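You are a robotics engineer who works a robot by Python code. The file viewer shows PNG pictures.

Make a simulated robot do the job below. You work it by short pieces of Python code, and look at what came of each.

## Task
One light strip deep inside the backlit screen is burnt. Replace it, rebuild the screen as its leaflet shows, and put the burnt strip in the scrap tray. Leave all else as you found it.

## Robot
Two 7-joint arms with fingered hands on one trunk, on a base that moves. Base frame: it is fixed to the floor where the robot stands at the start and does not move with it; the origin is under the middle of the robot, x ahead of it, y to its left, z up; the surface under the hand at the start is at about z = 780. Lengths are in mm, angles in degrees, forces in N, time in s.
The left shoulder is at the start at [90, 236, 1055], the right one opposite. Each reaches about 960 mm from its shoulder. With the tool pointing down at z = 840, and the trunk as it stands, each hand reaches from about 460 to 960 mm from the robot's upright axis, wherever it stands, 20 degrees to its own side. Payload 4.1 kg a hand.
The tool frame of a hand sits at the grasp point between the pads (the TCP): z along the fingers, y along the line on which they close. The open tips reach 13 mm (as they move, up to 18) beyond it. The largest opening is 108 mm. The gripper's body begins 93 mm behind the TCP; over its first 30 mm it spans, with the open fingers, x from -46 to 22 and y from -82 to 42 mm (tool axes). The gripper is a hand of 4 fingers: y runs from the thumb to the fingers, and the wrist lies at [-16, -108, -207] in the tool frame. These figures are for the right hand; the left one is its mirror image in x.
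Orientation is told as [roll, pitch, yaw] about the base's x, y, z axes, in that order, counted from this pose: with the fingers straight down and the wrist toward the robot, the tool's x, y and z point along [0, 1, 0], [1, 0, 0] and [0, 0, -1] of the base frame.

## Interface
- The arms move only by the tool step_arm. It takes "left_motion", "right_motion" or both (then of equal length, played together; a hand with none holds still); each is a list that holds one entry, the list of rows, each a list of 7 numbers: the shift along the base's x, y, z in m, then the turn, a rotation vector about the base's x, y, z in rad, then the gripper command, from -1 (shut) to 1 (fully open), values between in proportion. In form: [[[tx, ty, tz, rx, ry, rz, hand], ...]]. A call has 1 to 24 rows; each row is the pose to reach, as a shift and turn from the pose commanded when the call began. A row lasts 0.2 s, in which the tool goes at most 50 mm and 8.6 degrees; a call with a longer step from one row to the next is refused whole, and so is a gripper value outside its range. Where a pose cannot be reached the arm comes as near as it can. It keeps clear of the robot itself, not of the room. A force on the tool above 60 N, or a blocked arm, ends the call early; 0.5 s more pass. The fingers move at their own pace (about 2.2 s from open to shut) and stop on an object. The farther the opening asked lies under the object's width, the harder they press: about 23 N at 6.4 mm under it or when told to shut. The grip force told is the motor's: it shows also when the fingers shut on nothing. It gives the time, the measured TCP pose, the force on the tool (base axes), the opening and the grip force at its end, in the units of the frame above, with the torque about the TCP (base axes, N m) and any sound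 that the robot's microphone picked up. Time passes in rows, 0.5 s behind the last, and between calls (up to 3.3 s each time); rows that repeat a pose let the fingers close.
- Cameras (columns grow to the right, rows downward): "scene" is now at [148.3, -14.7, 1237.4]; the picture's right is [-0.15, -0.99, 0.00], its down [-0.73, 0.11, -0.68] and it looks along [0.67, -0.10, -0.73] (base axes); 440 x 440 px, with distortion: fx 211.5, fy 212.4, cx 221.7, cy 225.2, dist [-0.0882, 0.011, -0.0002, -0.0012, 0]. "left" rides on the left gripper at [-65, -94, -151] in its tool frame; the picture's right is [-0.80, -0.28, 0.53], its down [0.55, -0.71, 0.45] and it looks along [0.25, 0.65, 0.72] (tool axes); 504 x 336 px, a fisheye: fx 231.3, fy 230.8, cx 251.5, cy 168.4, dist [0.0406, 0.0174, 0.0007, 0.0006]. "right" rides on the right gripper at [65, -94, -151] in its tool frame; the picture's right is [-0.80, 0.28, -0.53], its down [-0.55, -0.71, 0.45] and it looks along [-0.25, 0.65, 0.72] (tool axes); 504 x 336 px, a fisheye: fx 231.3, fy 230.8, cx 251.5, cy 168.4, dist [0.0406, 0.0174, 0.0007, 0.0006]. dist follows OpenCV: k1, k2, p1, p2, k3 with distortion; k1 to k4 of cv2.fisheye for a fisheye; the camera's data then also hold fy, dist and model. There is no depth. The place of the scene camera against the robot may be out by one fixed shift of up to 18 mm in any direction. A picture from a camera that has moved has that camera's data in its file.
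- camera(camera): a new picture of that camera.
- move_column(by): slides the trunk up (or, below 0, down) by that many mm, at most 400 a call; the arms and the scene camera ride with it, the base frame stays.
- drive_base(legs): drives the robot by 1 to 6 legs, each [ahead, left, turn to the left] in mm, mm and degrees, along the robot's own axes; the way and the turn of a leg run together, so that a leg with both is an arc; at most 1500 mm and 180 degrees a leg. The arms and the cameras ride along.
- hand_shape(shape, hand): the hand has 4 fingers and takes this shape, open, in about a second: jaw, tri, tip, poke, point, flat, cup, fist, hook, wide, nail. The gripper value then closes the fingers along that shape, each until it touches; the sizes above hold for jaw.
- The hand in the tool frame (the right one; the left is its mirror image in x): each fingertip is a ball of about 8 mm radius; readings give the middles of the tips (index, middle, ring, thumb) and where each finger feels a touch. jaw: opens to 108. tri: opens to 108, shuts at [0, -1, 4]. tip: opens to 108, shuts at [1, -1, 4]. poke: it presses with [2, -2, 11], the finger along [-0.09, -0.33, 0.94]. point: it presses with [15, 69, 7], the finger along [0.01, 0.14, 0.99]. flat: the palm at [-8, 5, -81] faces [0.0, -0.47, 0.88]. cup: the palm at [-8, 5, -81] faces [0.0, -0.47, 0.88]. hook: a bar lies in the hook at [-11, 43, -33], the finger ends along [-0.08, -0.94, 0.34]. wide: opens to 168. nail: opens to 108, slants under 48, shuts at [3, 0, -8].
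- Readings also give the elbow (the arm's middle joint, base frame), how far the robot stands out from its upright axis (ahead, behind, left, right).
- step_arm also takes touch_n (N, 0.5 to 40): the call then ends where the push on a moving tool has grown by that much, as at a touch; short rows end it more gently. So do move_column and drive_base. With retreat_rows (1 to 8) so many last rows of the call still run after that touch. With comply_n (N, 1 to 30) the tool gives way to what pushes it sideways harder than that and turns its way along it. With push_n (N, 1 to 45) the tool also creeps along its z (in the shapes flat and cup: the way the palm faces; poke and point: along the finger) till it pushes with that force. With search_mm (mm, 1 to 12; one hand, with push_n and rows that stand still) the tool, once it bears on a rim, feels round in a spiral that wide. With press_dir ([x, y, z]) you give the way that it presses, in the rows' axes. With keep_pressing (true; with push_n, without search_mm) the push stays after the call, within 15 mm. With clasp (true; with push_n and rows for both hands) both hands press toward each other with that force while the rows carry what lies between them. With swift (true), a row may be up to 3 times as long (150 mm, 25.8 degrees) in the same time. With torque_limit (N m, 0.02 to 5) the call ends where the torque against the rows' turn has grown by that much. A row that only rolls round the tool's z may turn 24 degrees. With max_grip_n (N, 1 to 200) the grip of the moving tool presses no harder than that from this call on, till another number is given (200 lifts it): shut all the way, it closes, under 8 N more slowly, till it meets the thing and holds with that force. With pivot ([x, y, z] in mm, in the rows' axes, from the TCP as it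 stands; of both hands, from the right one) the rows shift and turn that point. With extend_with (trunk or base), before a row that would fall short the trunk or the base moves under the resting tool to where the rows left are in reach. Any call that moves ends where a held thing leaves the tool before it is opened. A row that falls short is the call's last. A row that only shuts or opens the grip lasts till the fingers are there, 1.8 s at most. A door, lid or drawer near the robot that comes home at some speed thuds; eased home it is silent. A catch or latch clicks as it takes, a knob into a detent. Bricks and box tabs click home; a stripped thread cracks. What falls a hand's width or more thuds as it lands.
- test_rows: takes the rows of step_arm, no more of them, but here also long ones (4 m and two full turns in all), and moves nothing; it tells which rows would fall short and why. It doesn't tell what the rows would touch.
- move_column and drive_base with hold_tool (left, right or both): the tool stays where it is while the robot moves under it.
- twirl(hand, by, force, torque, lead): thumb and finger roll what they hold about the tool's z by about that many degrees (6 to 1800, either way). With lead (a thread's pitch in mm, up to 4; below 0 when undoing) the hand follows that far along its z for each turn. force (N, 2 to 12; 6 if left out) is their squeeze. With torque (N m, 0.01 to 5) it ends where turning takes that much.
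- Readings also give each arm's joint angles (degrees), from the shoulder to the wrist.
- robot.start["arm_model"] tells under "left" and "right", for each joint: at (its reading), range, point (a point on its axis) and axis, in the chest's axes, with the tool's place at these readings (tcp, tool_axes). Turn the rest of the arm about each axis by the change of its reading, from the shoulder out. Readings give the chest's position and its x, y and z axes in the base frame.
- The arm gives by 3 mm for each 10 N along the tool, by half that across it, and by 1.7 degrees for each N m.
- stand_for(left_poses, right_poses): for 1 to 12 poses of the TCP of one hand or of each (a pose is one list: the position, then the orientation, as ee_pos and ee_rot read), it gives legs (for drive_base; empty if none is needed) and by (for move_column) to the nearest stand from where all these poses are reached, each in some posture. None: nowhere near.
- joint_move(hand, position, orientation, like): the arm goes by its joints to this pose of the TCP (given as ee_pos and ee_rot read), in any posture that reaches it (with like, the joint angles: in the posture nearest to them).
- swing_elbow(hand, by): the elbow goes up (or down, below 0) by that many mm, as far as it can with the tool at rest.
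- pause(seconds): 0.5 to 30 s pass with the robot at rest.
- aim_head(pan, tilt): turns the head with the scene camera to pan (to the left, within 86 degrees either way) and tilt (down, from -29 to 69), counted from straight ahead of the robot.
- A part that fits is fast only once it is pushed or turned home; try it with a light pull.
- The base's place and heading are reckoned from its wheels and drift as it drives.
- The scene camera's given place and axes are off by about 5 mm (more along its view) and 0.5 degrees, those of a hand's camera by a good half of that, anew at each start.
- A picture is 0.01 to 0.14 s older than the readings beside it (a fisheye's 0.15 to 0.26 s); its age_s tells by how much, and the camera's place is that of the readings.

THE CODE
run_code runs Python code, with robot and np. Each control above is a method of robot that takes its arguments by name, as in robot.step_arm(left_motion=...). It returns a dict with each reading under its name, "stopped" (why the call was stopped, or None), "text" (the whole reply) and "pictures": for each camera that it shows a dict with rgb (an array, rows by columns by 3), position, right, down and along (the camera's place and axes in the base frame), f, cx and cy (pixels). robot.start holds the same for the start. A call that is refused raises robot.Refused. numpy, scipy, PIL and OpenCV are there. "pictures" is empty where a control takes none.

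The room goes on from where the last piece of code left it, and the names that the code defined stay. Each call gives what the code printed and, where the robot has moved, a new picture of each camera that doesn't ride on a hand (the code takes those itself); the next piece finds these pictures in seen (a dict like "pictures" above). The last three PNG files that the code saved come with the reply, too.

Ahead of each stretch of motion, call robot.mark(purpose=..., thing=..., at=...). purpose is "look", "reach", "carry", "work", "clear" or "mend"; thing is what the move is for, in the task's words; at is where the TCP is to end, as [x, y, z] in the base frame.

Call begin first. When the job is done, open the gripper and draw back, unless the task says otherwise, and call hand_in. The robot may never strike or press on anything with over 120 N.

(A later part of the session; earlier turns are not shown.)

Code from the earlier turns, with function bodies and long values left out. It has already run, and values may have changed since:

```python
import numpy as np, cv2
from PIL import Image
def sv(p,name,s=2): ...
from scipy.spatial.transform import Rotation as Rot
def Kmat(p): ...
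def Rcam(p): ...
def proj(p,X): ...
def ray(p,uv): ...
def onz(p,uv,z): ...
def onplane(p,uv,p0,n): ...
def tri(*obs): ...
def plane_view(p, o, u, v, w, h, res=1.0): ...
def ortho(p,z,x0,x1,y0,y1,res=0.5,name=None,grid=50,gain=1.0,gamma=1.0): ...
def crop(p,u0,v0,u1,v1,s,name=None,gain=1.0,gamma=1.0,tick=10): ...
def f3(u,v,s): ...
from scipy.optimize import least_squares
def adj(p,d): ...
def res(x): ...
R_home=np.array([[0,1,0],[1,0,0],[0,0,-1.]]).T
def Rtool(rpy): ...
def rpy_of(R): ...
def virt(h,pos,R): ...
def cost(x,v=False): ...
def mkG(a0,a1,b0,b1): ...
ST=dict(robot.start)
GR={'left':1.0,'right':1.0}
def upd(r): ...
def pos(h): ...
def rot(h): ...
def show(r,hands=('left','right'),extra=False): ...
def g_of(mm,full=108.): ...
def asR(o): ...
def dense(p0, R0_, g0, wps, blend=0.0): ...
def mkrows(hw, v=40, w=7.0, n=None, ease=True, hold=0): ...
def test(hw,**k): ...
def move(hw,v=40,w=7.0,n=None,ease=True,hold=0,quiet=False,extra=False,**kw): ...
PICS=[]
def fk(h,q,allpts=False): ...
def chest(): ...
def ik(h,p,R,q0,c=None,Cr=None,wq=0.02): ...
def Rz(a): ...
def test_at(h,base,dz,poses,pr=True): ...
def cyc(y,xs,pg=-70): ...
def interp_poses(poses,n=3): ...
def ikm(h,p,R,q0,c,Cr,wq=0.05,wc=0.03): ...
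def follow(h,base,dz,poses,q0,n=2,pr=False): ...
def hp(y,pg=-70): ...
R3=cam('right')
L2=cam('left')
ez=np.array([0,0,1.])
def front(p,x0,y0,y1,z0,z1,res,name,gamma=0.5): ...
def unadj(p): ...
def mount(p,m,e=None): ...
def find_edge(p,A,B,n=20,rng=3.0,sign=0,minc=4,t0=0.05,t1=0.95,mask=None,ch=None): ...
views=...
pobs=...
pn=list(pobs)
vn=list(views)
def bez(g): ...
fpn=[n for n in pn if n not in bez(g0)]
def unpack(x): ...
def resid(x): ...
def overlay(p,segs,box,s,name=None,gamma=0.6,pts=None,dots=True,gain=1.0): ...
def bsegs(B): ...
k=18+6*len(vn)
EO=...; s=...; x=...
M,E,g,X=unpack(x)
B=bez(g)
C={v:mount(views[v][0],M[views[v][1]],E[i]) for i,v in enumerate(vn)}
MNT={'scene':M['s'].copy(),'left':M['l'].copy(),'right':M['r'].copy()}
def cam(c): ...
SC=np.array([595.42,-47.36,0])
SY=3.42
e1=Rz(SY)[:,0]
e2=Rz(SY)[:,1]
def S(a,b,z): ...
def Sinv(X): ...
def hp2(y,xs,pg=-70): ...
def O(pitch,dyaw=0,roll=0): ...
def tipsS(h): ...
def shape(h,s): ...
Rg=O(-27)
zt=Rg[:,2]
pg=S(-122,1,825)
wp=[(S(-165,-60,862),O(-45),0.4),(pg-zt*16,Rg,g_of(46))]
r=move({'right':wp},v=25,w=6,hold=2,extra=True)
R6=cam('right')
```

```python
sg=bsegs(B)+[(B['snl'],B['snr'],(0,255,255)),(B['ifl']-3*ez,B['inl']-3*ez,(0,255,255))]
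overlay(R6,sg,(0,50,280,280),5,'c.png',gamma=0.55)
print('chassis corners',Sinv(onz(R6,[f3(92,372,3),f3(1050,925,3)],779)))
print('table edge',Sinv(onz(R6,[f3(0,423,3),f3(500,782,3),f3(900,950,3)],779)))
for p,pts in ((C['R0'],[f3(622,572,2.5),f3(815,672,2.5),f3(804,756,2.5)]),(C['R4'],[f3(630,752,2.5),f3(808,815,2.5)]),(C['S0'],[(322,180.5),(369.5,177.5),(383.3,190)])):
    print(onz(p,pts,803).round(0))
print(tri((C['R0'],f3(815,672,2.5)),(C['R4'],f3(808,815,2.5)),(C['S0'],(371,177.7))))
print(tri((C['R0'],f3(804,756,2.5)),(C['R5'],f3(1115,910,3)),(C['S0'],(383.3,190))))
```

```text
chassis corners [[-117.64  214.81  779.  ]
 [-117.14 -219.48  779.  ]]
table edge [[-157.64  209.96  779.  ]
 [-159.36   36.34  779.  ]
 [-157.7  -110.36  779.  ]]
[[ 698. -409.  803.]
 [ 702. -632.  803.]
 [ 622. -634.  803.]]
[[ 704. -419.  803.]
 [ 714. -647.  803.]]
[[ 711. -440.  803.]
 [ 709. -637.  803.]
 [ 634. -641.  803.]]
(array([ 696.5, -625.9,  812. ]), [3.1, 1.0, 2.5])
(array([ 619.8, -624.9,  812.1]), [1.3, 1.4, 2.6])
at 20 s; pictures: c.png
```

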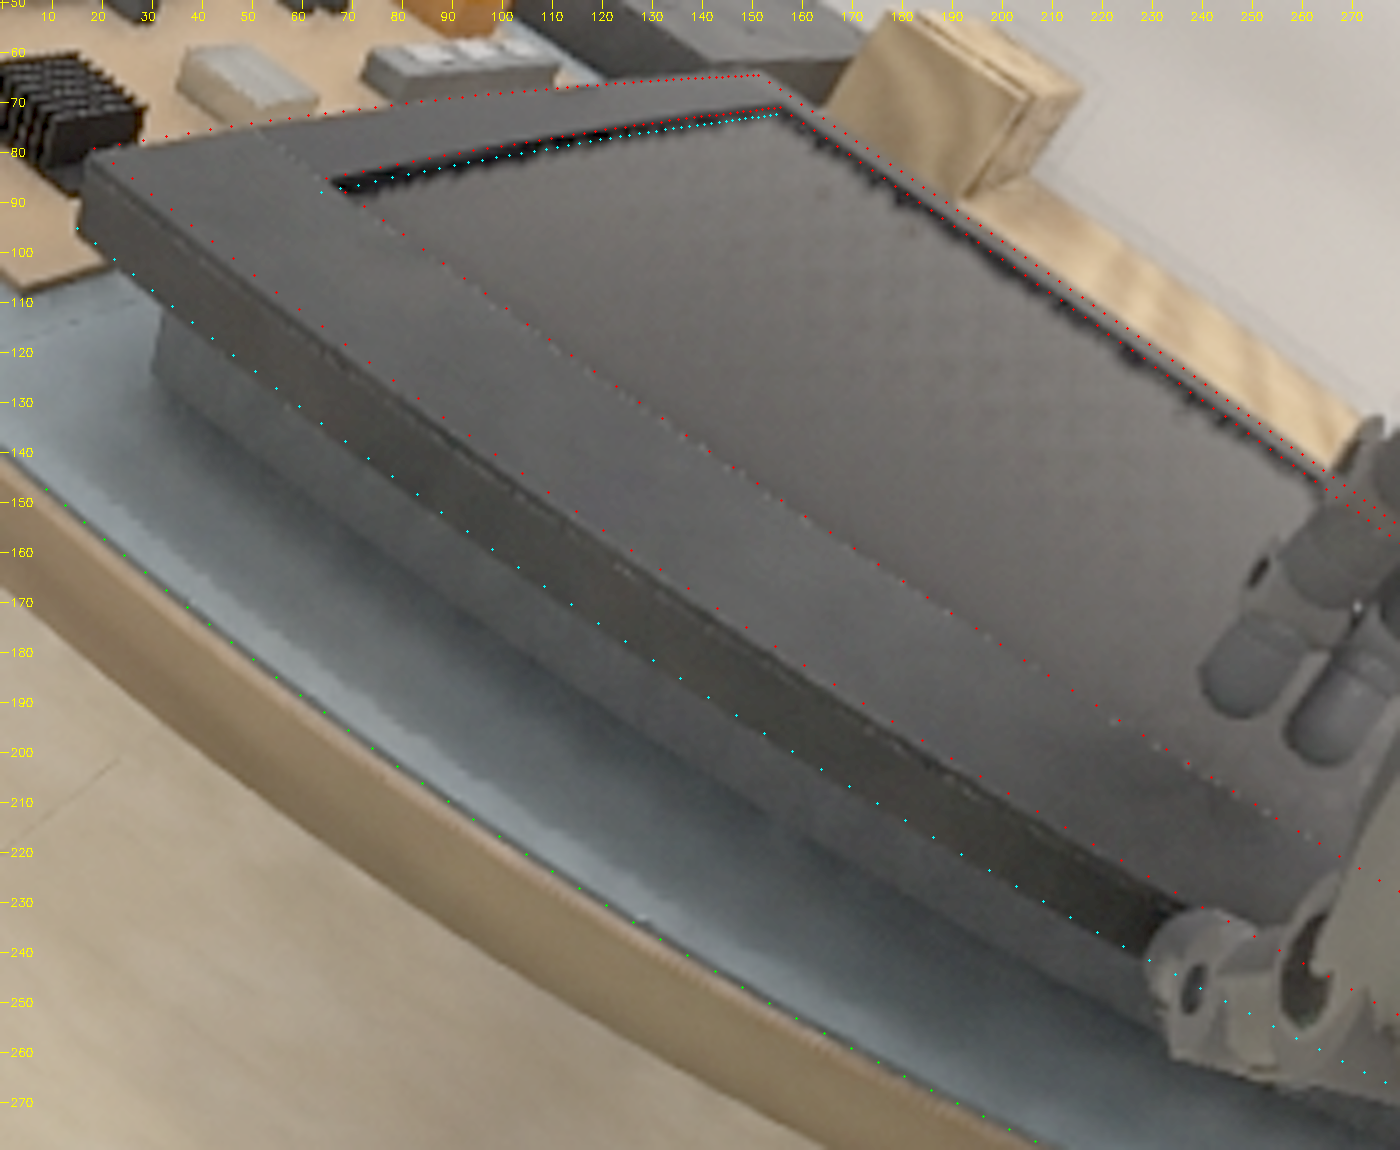

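```python
def tcp_for(h,R,tipS,idx=(0,1)):
    t=np.array(ST[h+'_fingertips'])[list(idx)].mean(0); return S(*tipS)-R@t
Rg=O(-25)
p1=tcp_for('right',Rg,(-95.8,1,836)); p2=tcp_for('right',Rg,(-95,1,828))
r=move({'right':[(p1,Rg),(p2,Rg)]},v=[6,2],ease=False,touch_n=2.5); print(r['text'][-600:]); print(tipsS('right'))
R7=cam('right'); crop(R7,180,140,330,290,7,'c.png',gamma=0.6)
```

```text
t 21.5 stopped: stopped in row 6 (right hand): the force on the tool changed by as much as was asked; the commanded pose now lies on the row's line, as far along as the tool got
  right [470.7, -54.3, 823.3] [-0.1, -24.8, 3.6] F [-0.6, -0.6, -0.8] T [-0.04, 0.01, -0.01] open 46.0 gf 0.0
  * right joints allow a turn about the tool's z of : [80.0, -150.0]
  * stopped in row 6 (right hand) : the force on the tool changed by as much as was asked; the commanded pose now lies on the row's line, as far along as the tool got
.9]]
right_joint angles: [13.1, 29.1, -73.2, 112.0, -41.5, -74.3, 84.8]
right_elbow: [168.0, -393.5, 956.0]
right joints allow a turn about the tool's z of: [80.0, -150.0]
trunk travel left (down, up): [-800.0, 140.0]
robot x, y, heading: [0.5, 1.7, -0.4]
stands out: [651.0, 289.0, 567.0, 465.0]
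chest position: [4.5, 0.2, 1292.5]
chest axes: [[1.0, 0.0, -0.0032], [0.0, 1.0, -0.0005], [0.0032, 0.0005, 1.0]]
head pan, tilt: [-8.5, 46.9]
stopped in row 6 (right hand): the force on the tool changed by as much as was asked; the commanded pose now lies on the row's line, as far along as the tool got
[[ -95.5    9.3  832.7]
 [ -95.8   -9.1  832.8]
 [-157.5  -27.4  873.6]
 [-152.    -2.7  806.5]]
at 22 s; pictures: scene, c.png
```

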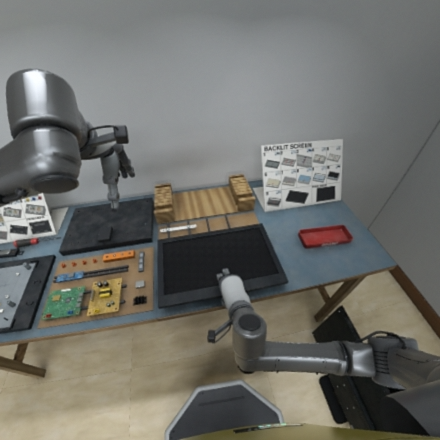

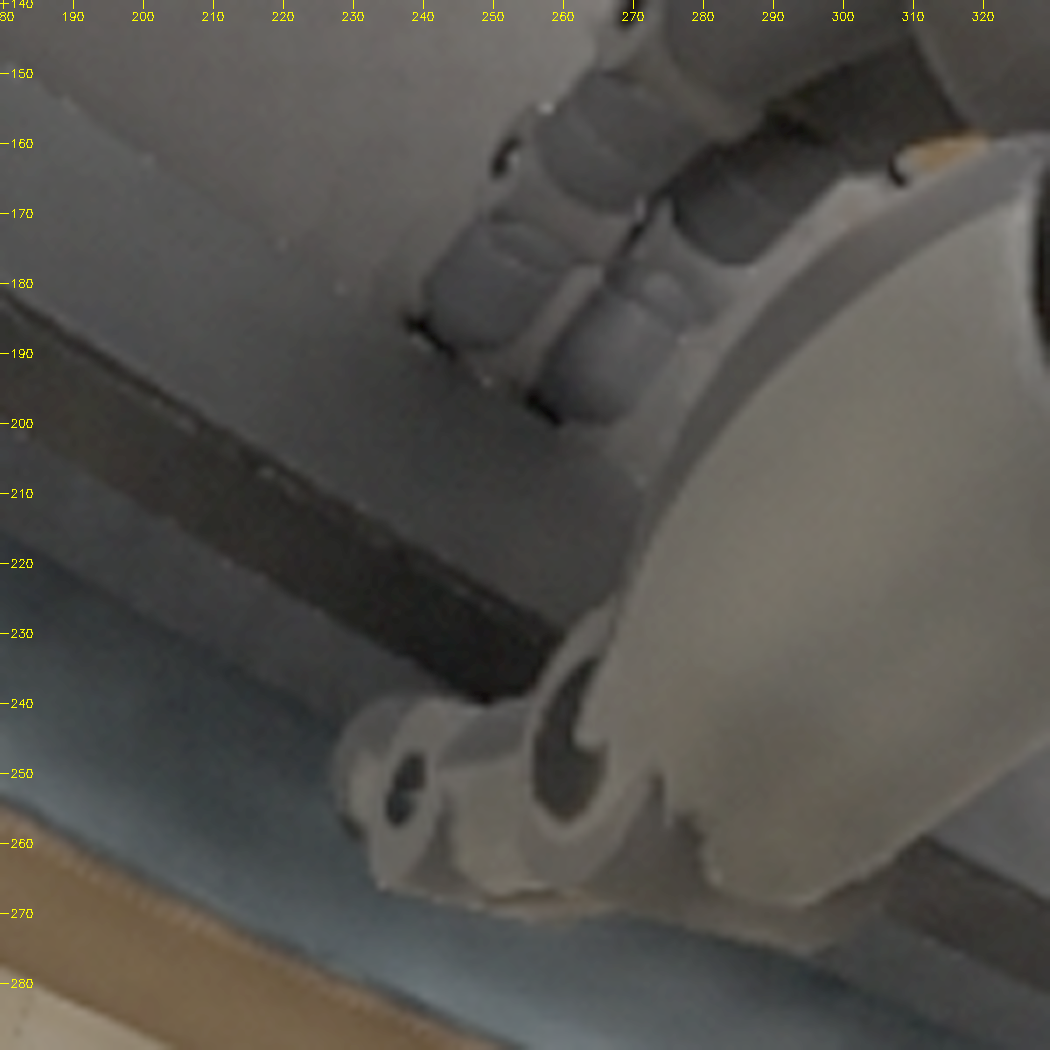

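```python
def grip(h,gv,n=1,d=(0,0,0),quiet=False,**kw):
    rows=[[*[float(k)/1000 for k in d],0,0,0,float(gv)] for _ in range(n)]
    r=upd(robot.step_arm(**{h+'_motion':[rows]},**kw)); GR[h]=gv
    if not quiet: show(r,[h]); print(tipsS(h))
    return r
robot.mark(purpose='work',thing='bezel of the screen',at=list(pos('right')))
r=grip('right',g_of(20),n=3,d=-0.5*ez+0.8*e1)
R8=cam('right'); crop(R8,180,140,330,290,7,'c.png',gamma=0.6)
```

```text
t 23.2 stopped: None
  right [469.4, -52.5, 824.2] [-0.1, -25.0, 3.7] F [-5.1, -0.9, 2.8] T [0.0, -0.14, -0.04] open 33.0 gf 22.9
  * left_mean force : [-0.09, -0.1, -0.35]
  * right_mean force : [-4.98, 0.09, 3.75]
  * right_touch : [[9.4, 20.6, 7.1], [-10.1, 20.6, 8.3], None, [-2.9, -21.5, 4.3]]
  * right joints allow a turn about the tool's z of : [80.0, -150.0]
[[-103.2   11.1  831.1]
 [-103.8   -7.1  830.6]
 [-159.5  -25.   884.3]
 [-147.7    0.5  810.2]]
at 23 s; pictures: scene, c.png
```

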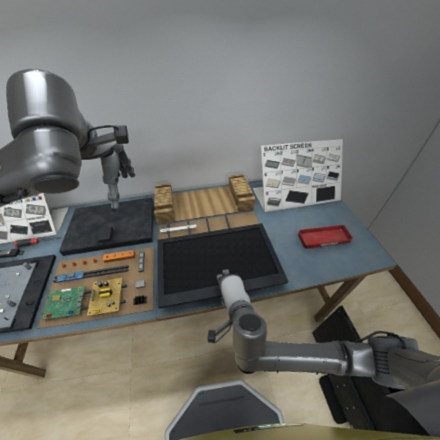

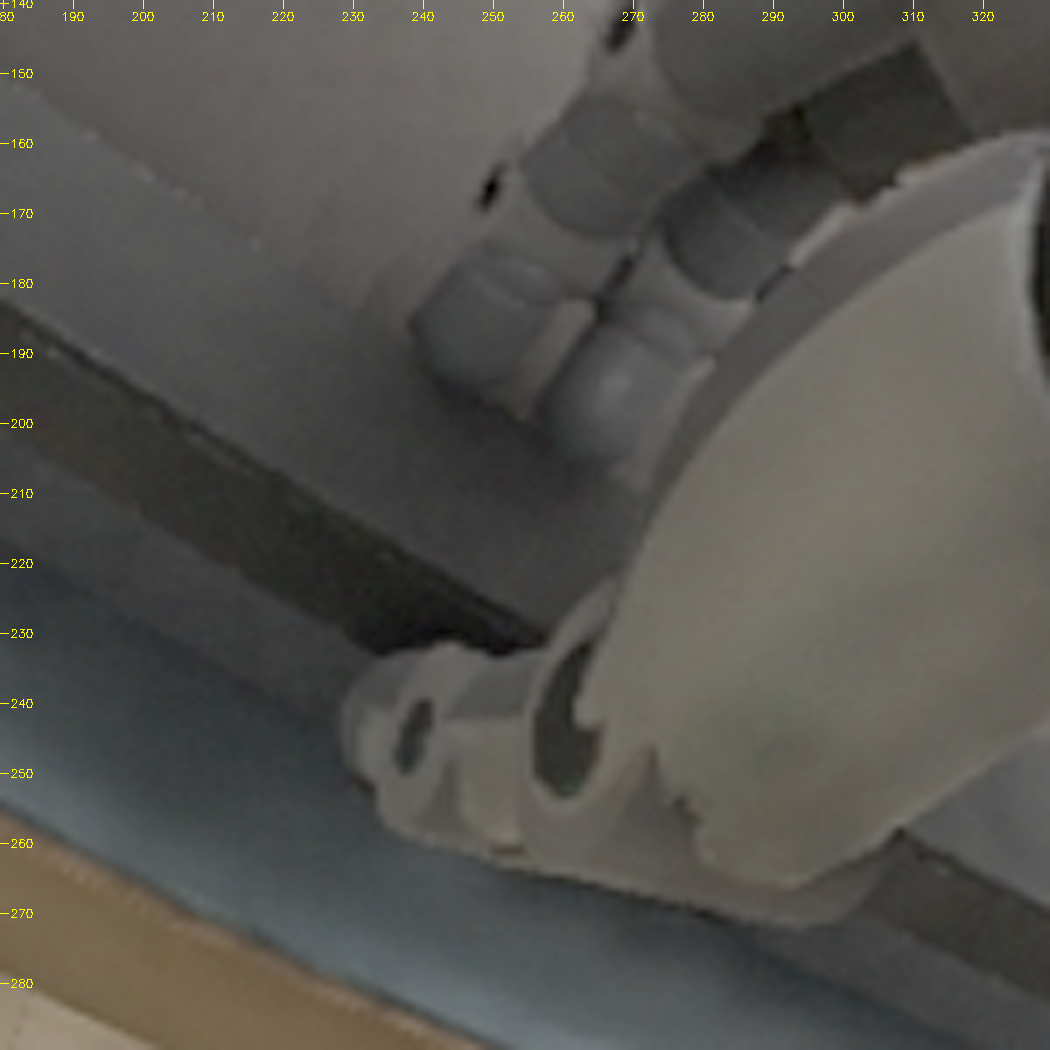

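```python
def rel(h,ds,gv=None,rv=None,quiet=False,**kw):
    # ds: list of cumulative shifts (mm, base axes)
    gv=GR[h] if gv is None else gv
    rows=[[*[float(k)/1000 for k in d],*([0,0,0] if rv is None else [float(k) for k in rv[i]]),float(gv[i] if np.ndim(gv) else gv)] for i,d in enumerate(ds)]
    r=upd(robot.step_arm(**{h+'_motion':[rows]},**kw)); GR[h]=rows[-1][6]
    if not quiet: show(r,[h]); print(tipsS(h))
    return r
robot.mark(purpose='work',thing='bezel of the screen',at=list(pos('right')+6*ez))
r=rel('right',[-0.7*e1+k*ez for k in (1.5,3,4.5,6,6,6)],touch_n=24)
R9=cam('right'); crop(R9,0,50,400,330,3.5,'c.png',gamma=0.6,tick=20)
```

```text
t 24.9 stopped: None
  right [469.5, -53.5, 828.0] [-0.1, -24.6, 3.6] F [-3.2, -0.4, -2.1] T [0.0, 0.01, 0.0] open 32.4 gf 5.3
  * left_mean force : [-0.21, 0.33, -0.1]
  * right_mean force : [-3.14, -0.72, -2.2]
  * right_touch : [[9.1, 19.0, 9.2], None, None, [-1.6, -21.4, 6.2]]
  * right joints allow a turn about the tool's z of : [80.0, -150.0]
[[-104.1    9.8  833.5]
 [-103.9   -7.9  835. ]
 [-158.7  -25.7  883.4]
 [-150.2   -0.2  814.3]]
at 25 s; pictures: scene, c.png
```

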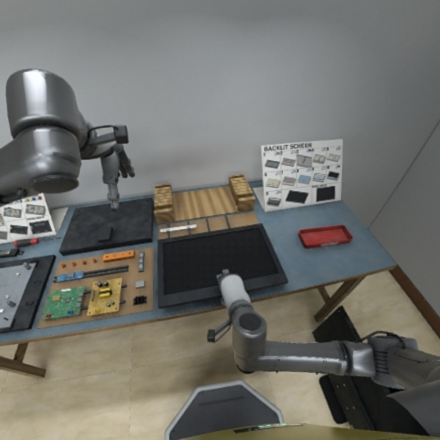

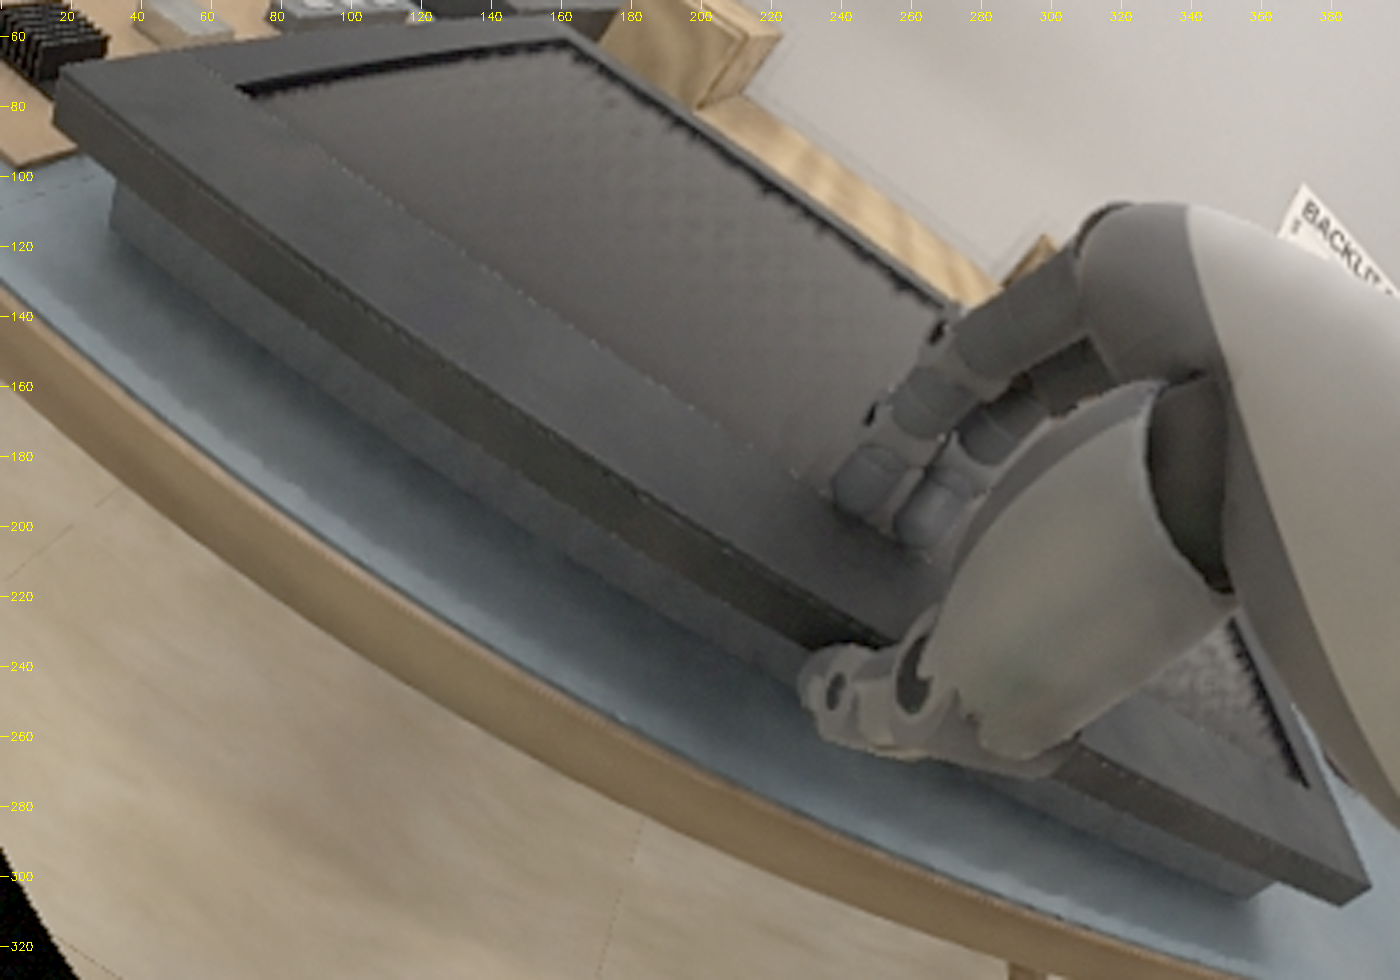

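```python
def pinch_pose(mid,pitch,dyaw=0,roll=0):
    R=O(pitch,dyaw,roll); return S(*mid)-R@np.array([-0.5,0.0,3.6]),R
robot.mark(purpose='mend',thing='bezel of the screen',at=list(S(-122,1,822)))
r=grip('right',g_of(47),n=1,d=-1*ez)
pA,RA=pinch_pose((-121.8,0,818.7),-29.3)
r=move({'right':[(pA,RA,g_of(41))]},n=3,ease=False,hold=1); print(tipsS('right'))
```

```text
t 25.6 stopped: None
  right [471.0, -53.5, 827.1] [-0.1, -24.6, 3.6] F [-0.7, 0.1, 1.2] T [0.02, 0.04, 0.03] open 35.4 gf 0.0
  * right_touch : [None, None, None, [-1.8, -23.5, 7.3]]
  * right joints allow a turn about the tool's z of : [80.0, -150.0]
[[-102.1   10.1  833.7]
 [-101.3   -8.   834.6]
 [-157.2  -25.8  882.5]
 [-149.3   -0.8  812.7]]
t 26.8 stopped: None
  right [471.4, -53.6, 822.6] [0.1, -29.6, 3.4] F [0.5, 0.0, -0.9] T [-0.04, 0.0, -0.04] open 40.6 gf 0.1
  * right joints allow a turn about the tool's z of : [80.0, -150.0]
[[ -97.9   11.3  832.8]
 [ -98.2   -7.4  833. ]
 [-160.6  -26.3  871. ]
 [-147.6   -0.8  806.1]]
at 27 s; pictures: scene
```

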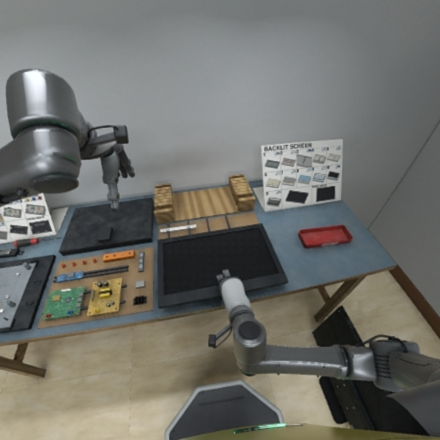

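```python
robot.mark(purpose='work',thing='bezel of the screen',at=list(S(-119,0,827)))
pA,RA=pinch_pose((-120.3,0,819.6),-28.8); pB,RB=pinch_pose((-118.1,0,824.2),-18.5)
r=move({'right':[(pA,RA),(pB,RB)]},v=1.5,w=1.8,ease=False,hold=2,touch_n=22); print(tipsS('right'))
R10=cam('right'); overlay(R10,bsegs(B)[:8],(0,30,420,330),3.5,'c.png',gamma=0.6)
```

```text
t 29.3 stopped: None
  right [475.7, -53.5, 827.8] [0.0, -18.8, 3.7] F [-6.6, -0.5, 0.2] T [-0.06, -0.13, -0.03] open 41.3 gf 0.0
  * left_mean force : [-0.23, 0.06, 0.02]
  * right_mean force : [-5.32, 0.15, 0.67]
  * right_touch : [None, [-11.3, 27.4, 13.1], None, [-3.8, -24.7, 5.6]]
  * right joints allow a turn about the tool's z of : [80.0, -140.0]
[[ -92.3   10.4  833.8]
 [ -91.6   -8.8  832.9]
 [-146.5  -26.5  882.2]
 [-148.5   -1.7  814.9]]
at 29 s; pictures: scene, c.png
```

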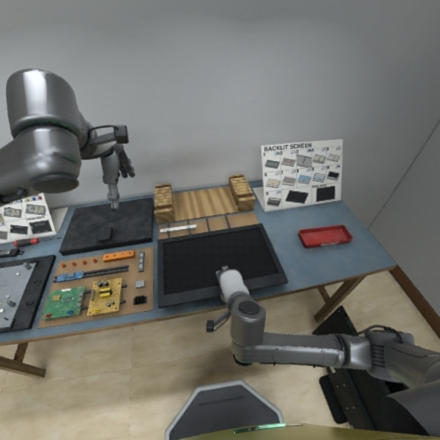

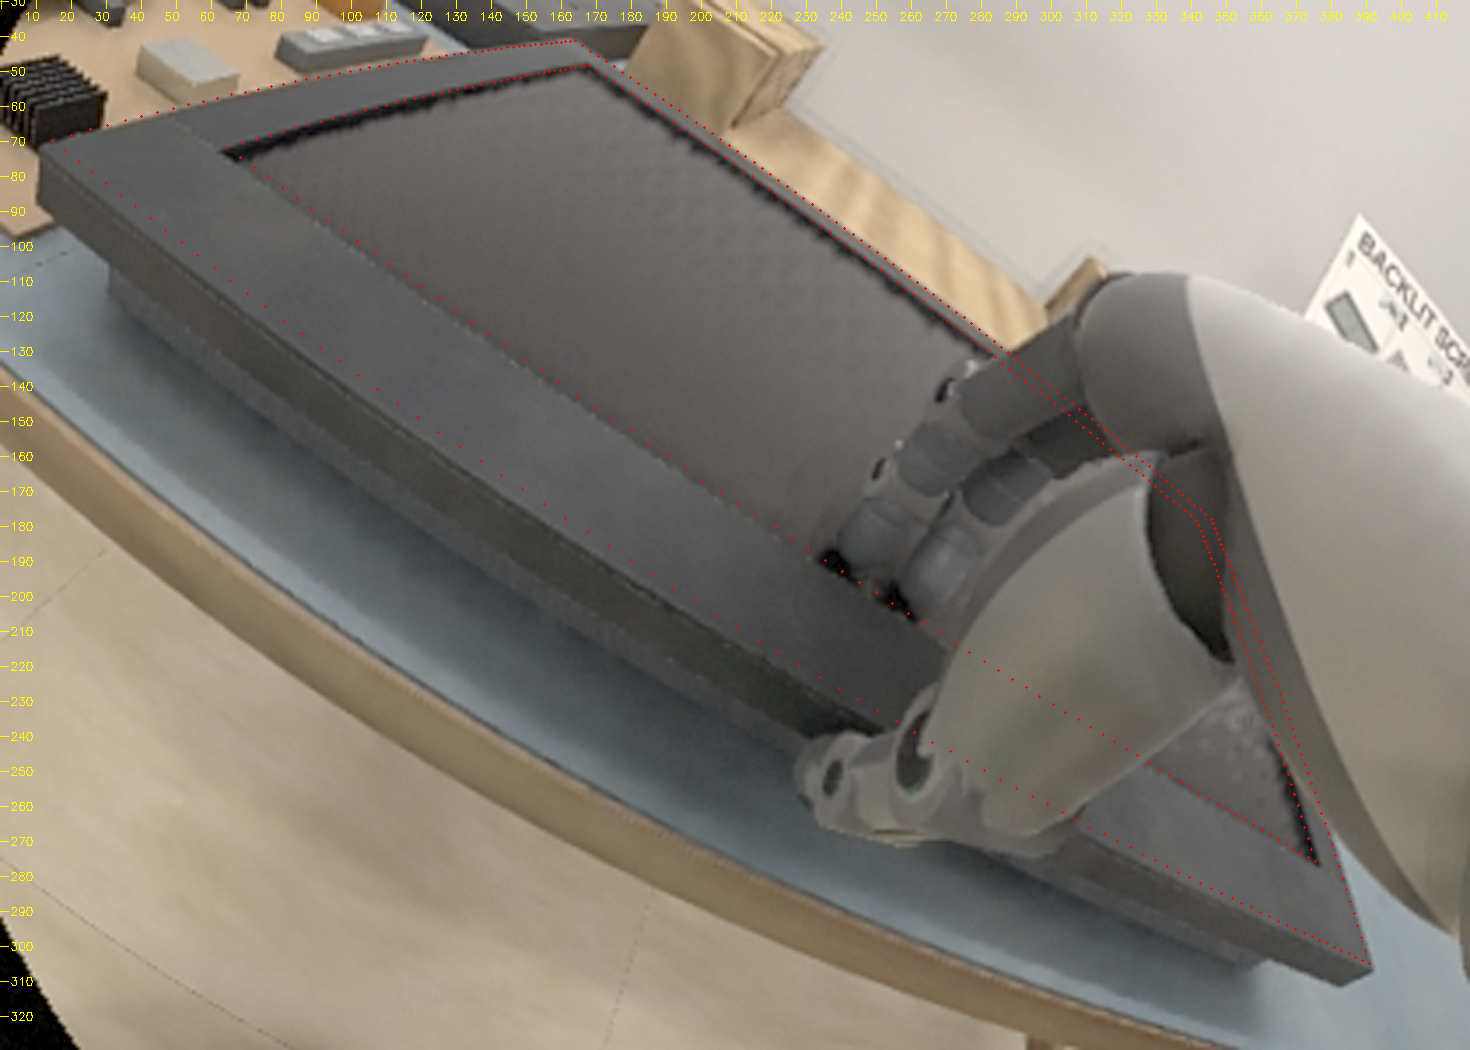

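```python
def pose_from_thumb(h,th,pitch,dyaw=0):
    R=O(pitch,dyaw); t=np.array([-2.6,-28.4,2.6]); return S(*th)-R@t,R
robot.mark(purpose='mend',thing='bezel of the screen',at=list(S(-113,-13,828)))
w=[pose_from_thumb('right',(-150.5,-6,812),-23),pose_from_thumb('right',(-149,-15,803.5),-32.5),pose_from_thumb('right',(-138.5,-15,803.5),-31.5)]
r=move({'right':w},v=5,w=4,ease=False,hold=1,touch_n=12); print(tipsS('right'))
R11=cam('right'); crop(R11,180,140,330,290,6,'d.png',gamma=0.6)
```

```text
t 31.4 stopped: None
  right [480.2, -68.1, 820.7] [0.3, -31.5, 2.8] F [-5.7, -0.4, 0.7] T [0.03, -0.07, -0.06] open 41.8 gf 0.0
  * right_touch : [None, [-7.8, 26.1, 13.0], None, [-0.9, -27.0, -7.2]]
  * right joints allow a turn about the tool's z of : [90.0, -150.0]
[[ -90.    -4.1  831.4]
 [ -90.8  -24.1  832.1]
 [-154.5  -41.1  867.7]
 [-139.8  -15.   802.7]]
at 31 s; pictures: scene, d.png
```

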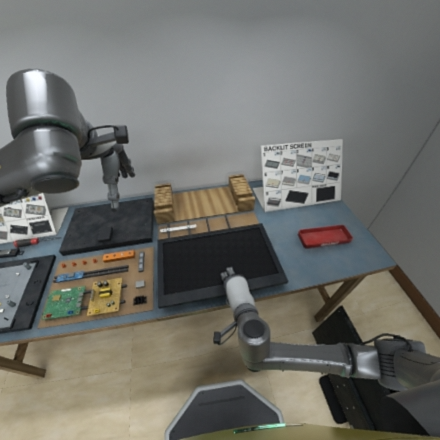

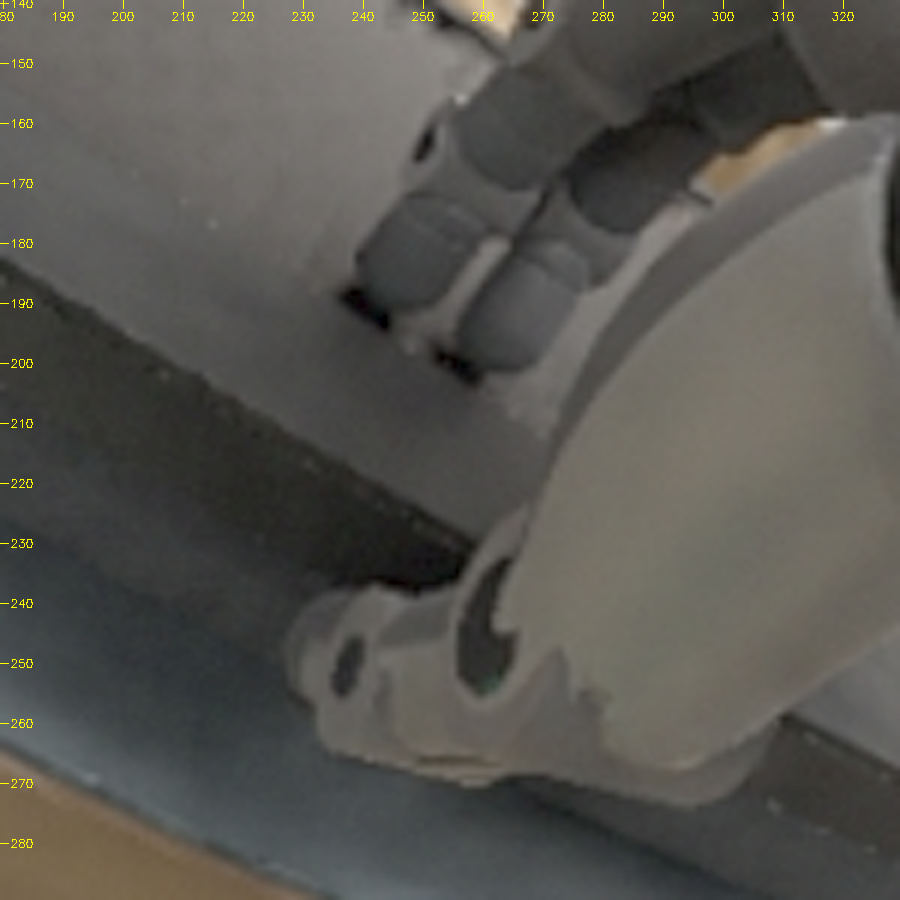

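```python
robot.mark(purpose='work',thing='bezel of the screen',at=list(pos('right')+9*ez))
r=rel('right',[k*ez for k in (1.5,3,4.5,6,7.5,9,9,9)],touch_n=22)
R12=cam('right'); overlay(R12,bsegs(B)[:8],(0,30,420,330),3.5,'c.png',gamma=0.6)
```

```text
t 33.5 stopped: None
  right [480.7, -68.7, 828.5] [0.2, -31.4, 2.9] F [0.0, 0.3, 0.0] T [0.0, 0.01, 0.0] open 40.2 gf 0.0
  * left_mean force : [-0.21, 0.25, -0.08]
  * right_mean force : [0.21, -0.13, -0.24]
  * right joints allow a turn about the tool's z of : [80.0, -150.0]
  * heard : pop
[[ -89.5   -4.7  839.1]
 [ -90.   -24.6  839.7]
 [-154.   -41.7  875.7]
 [-135.8  -16.3  812.9]]
at 34 s; pictures: scene, c.png
```

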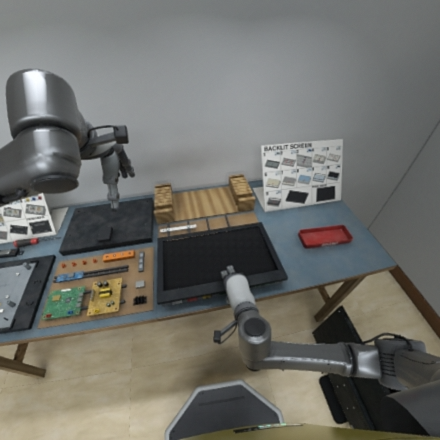

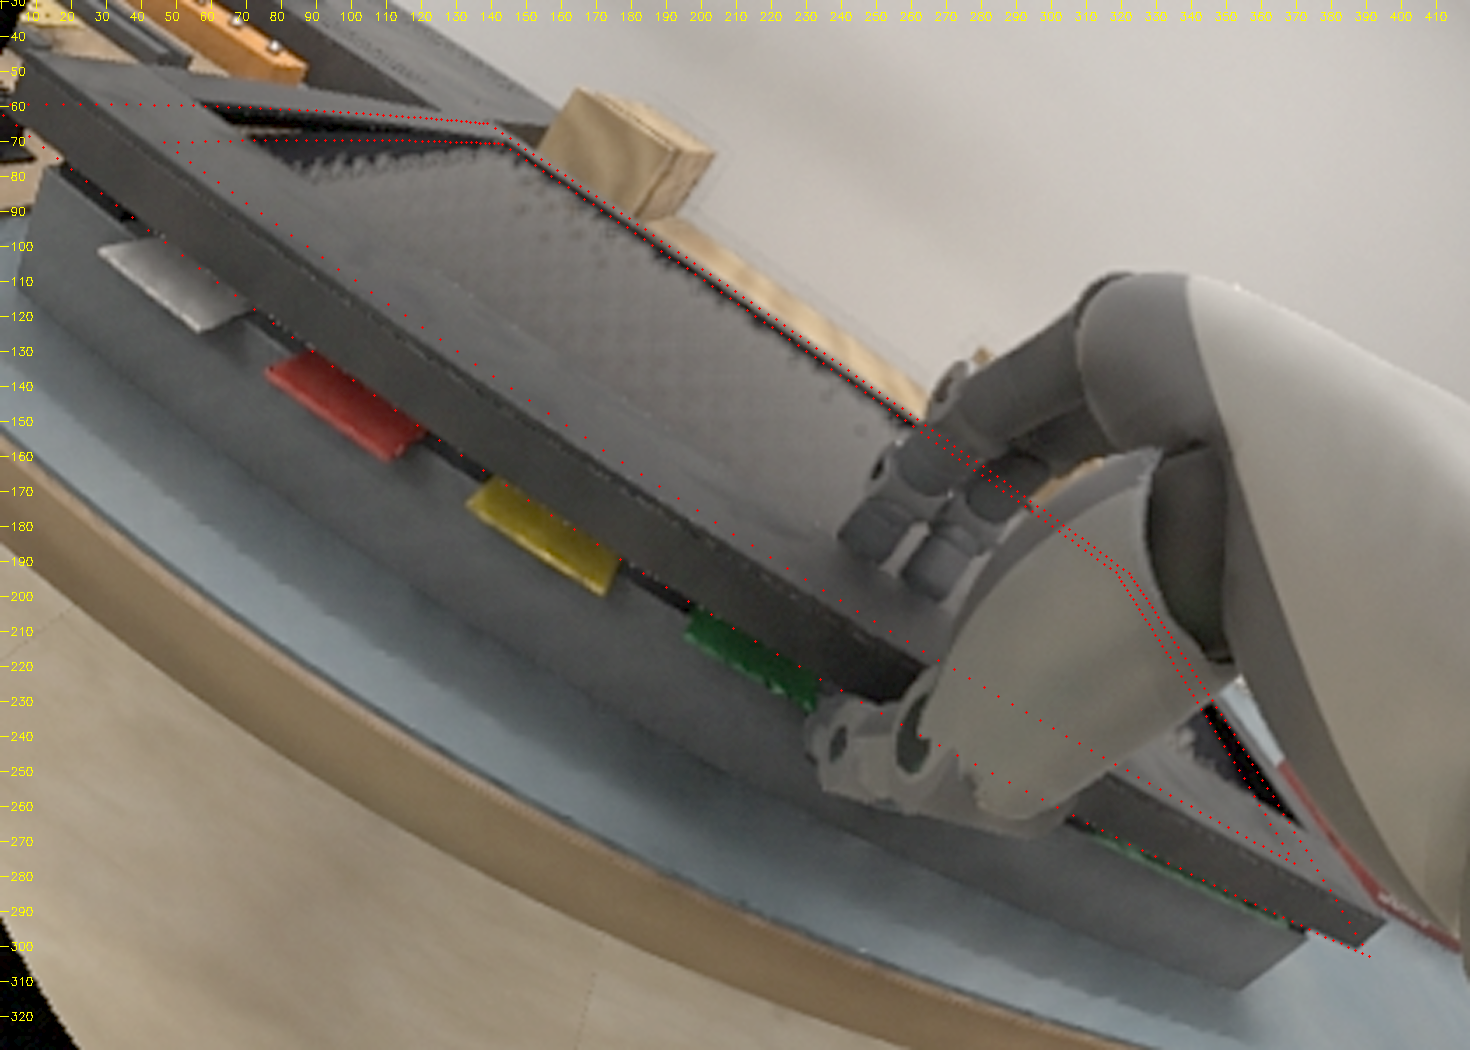

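```python
def frontS(p,a,b0,b1,z0,z1,res,name=None,gamma=0.6):
    im=plane_view(p,S(a,b1,z1),-e2,-ez,b1-b0,z1-z0,res); im=(255*(im/255.)**gamma).astype(np.uint8).copy()
    for z in range(int(np.ceil(z0/10)*10),int(z1),10):
        r=int((z1-z)/res)
        for c_ in range(0,im.shape[1],100): cv2.line(im,(c_,r),(c_+6,r),(255,255,0),1)
        cv2.putText(im,str(z),(12,r+4),0,0.4,(255,255,0),1)
    for b in range(int(np.ceil(b0/20)*20),int(b1),20):
        c_=int((b1-b)/res); cv2.line(im,(c_,0),(c_,10),(255,255,0),1); cv2.putText(im,str(b),(c_-12,22),0,0.4,(255,255,0),1)
    if name: Image.fromarray(im).save(name)
    return im
def topS(p,z,a0,a1,b0,b1,res,name=None,gamma=0.7,step=20,gain=1.0):
    im=plane_view(p,S(a1,b1,z),-e2,-e1,b1-b0,a1-a0,res); im=(255*np.clip(gain*(im/255.)**gamma,0,1)).astype(np.uint8).copy()
    for a in range(int(np.ceil(a0/step)*step),int(a1),step):
        r=int(round((a1-a)/res)); cv2.line(im,(0,r),(10,r),(255,255,0),1); cv2.putText(im,str(a),(12,r+4),0,0.4,(255,255,0),1)
        for b in range(int(np.ceil(b0/step)*step),int(b1),step): cv2.circle(im,(int(round((b1-b)/res)),r),1,(0,255,255),-1)
    for b in range(int(np.ceil(b0/step)*step),int(b1),step):
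        c_=int(round((b1-b)/res)); cv2.line(im,(c_,0),(c_,10),(255,255,0),1); cv2.putText(im,str(b),(c_-12,22),0,0.4,(255,255,0),1)
    if name: Image.fromarray(im).save(name)
    return im
L4=cam('left'); S5=cam('scene')
Image.fromarray(np.vstack([frontS(R10,-143,-230,230,790,850,0.32),frontS(R12,-143,-230,230,790,850,0.32),frontS(R12,-104,-230,230,810,850,0.32)])).save('c.png')
Image.fromarray(np.vstack([topS(L4,836,-170,-70,-230,230,0.32),topS(L2,827.5,-170,-70,-230,230,0.32),topS(R12,815,-170,-90,-230,230,0.32)])).save('d.png')
```

```text
at 34 s; pictures: c.png, d.png
```

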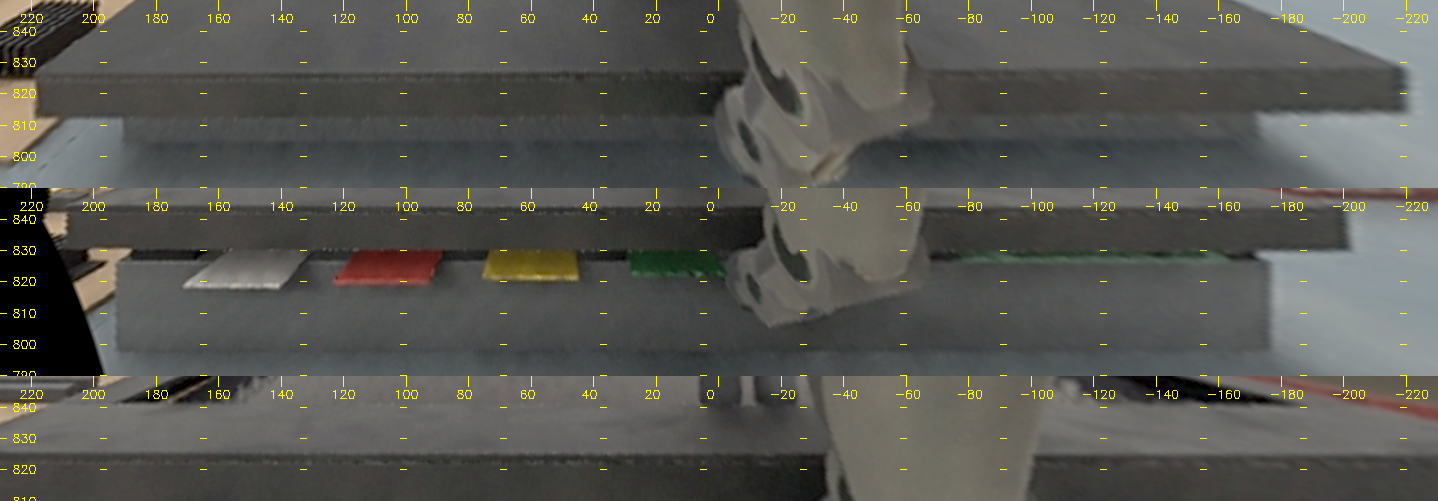

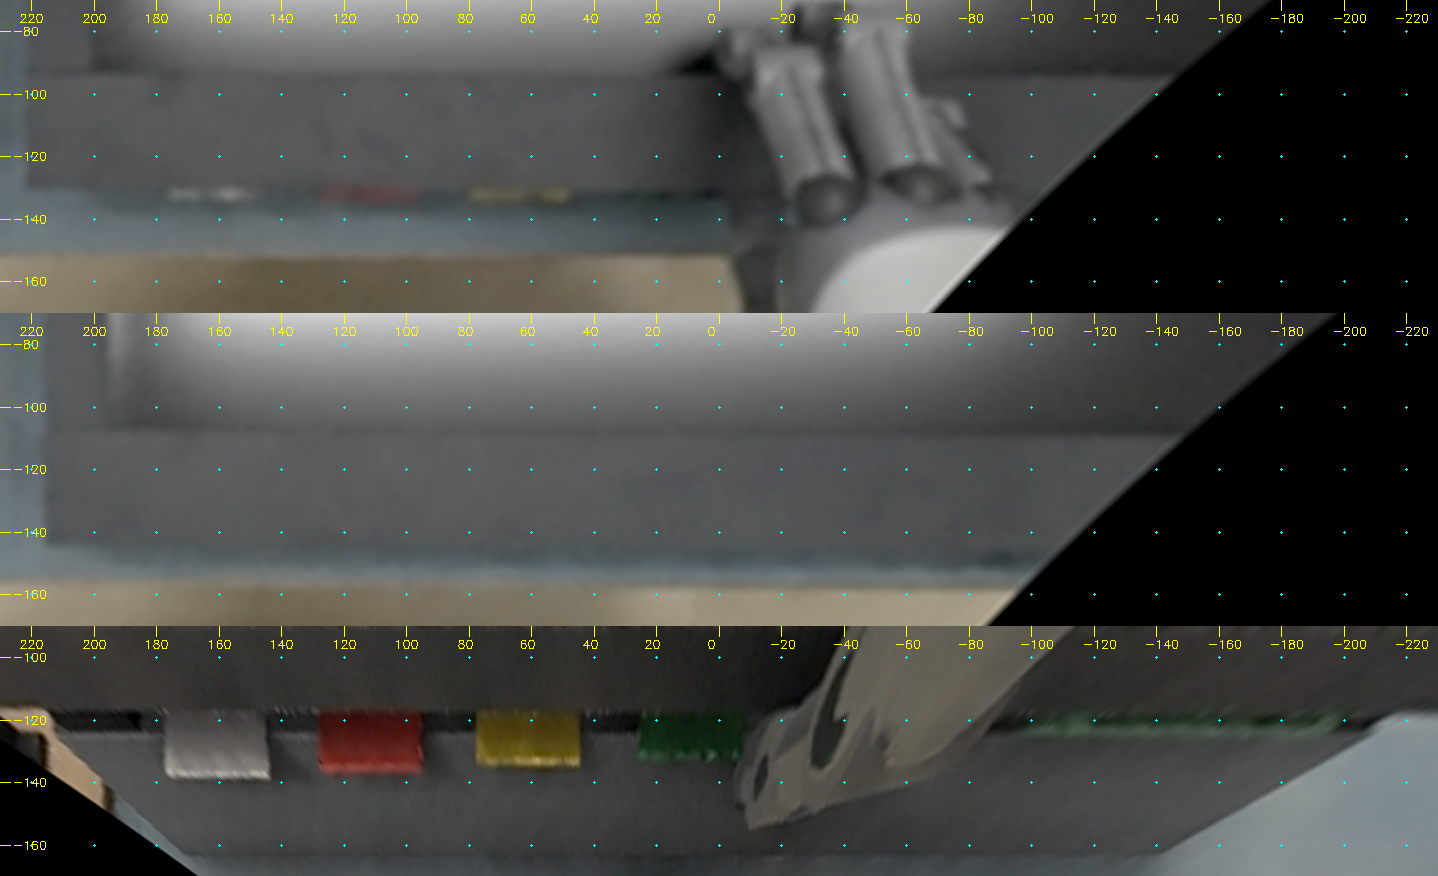

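```python
robot.mark(purpose='reach',thing='bezel of the screen',at=list(S(-115.5,0,837)))
w=[(*pinch_pose((-115,-15,826.5),-25),g_of(48)),(*pinch_pose((-117.5,-9,829),-16),),(*pinch_pose((-115.8,0,833.4),-4),)]
r=move({'right':w},v=8,w=5,ease=False,hold=1); print(tipsS('right'))
R13=cam('right'); crop(R13,0,20,420,330,3.4,'c.png',gamma=0.6,tick=20)
```

```text
t 35.2 stopped: None
  right [480.2, -53.5, 838.8] [0.1, -3.7, 3.6] F [0.6, 0.5, -0.1] T [0.02, 0.02, 0.0] open 47.0 gf 0.2
  * right joints allow a turn about the tool's z of : [60.0, -100.0]
[[ -84.1   11.   836.7]
 [ -84.    -9.   836.7]
 [-127.   -26.8  898.2]
 [-147.4   -2.7  834.1]]
at 35 s; pictures: scene, c.png
```

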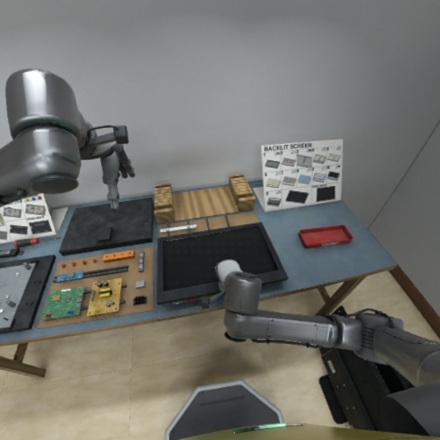

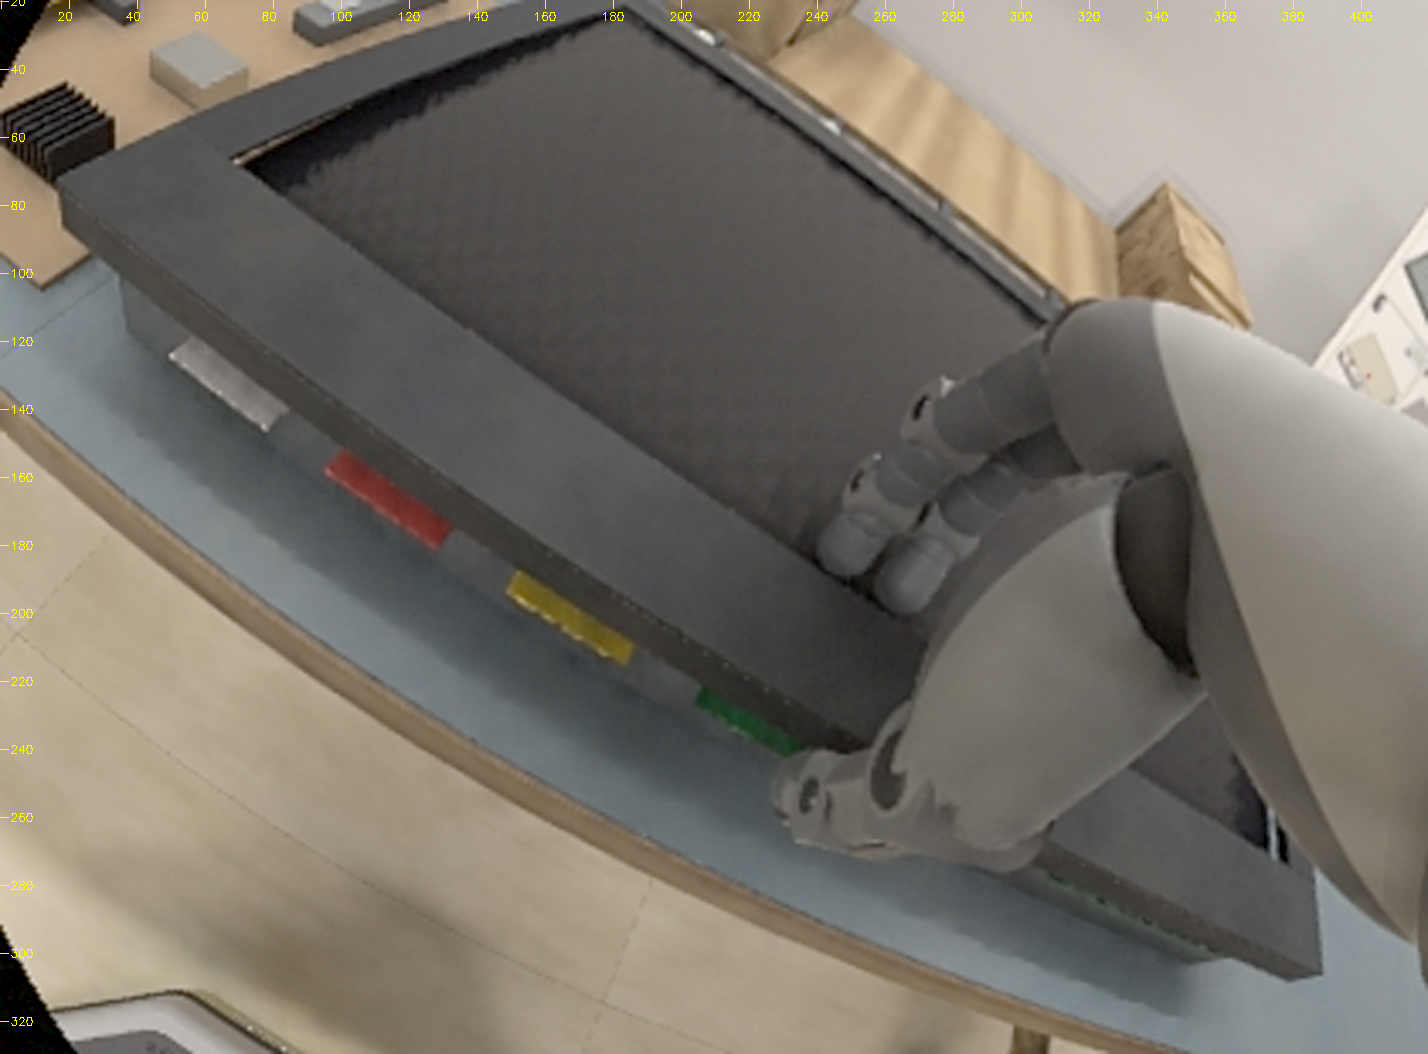

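```python
robot.mark(purpose='reach',thing='bezel of the screen',at=list(pos('right')-2.3*ez))
r=rel('right',[-2.3*ez]*5,gv=[g_of(47.9),g_of(40),g_of(30),g_of(20),g_of(20)])
def touchS(h):
    t=ST.get(h+'_touch'); 
    return None if t is None else [None if k is None else Sinv(pos(h)+rot(h)@np.array(k)).round(1).tolist() for k in t]
print(touchS('right'))
```

```text
t 37.5 stopped: None
  right [481.8, -53.0, 834.9] [-0.1, -3.8, 3.7] F [-0.4, 0.0, 0.0] T [-0.1, 0.11, 0.01] open 19.6 gf 13.9
  * left_mean force : [-0.12, 0.06, 0.08]
  * right_mean force : [0.0, -0.3, -0.07]
  * right_touch : [[10.6, 24.0, -27.7], [-10.2, 6.3, 2.1], None, [2.2, -3.8, -6.6]]
  * right joints allow a turn about the tool's z of : [60.0, -100.0]
[[-101.1   10.3  834.6]
 [-104.    -8.7  836.7]
 [-124.3  -25.6  904. ]
 [-121.4    2.   834.4]]
[[-91.7, 11.9, 864.1], [-107.3, -9.0, 833.2], None, [-118.0, 3.3, 841.2]]
at 37 s; pictures: scene
```

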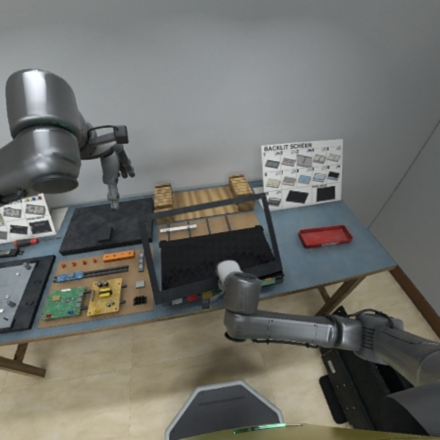

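```python
R14=cam('right'); L5=cam('left'); S6=cam('scene')
sv(R14,'r.png',3); sv(L5,'l.png',3); crop(S6,120,160,320,340,6,'c.png',gamma=0.7)
```

```text
at 37 s; pictures: r.png, l.png, c.png
```

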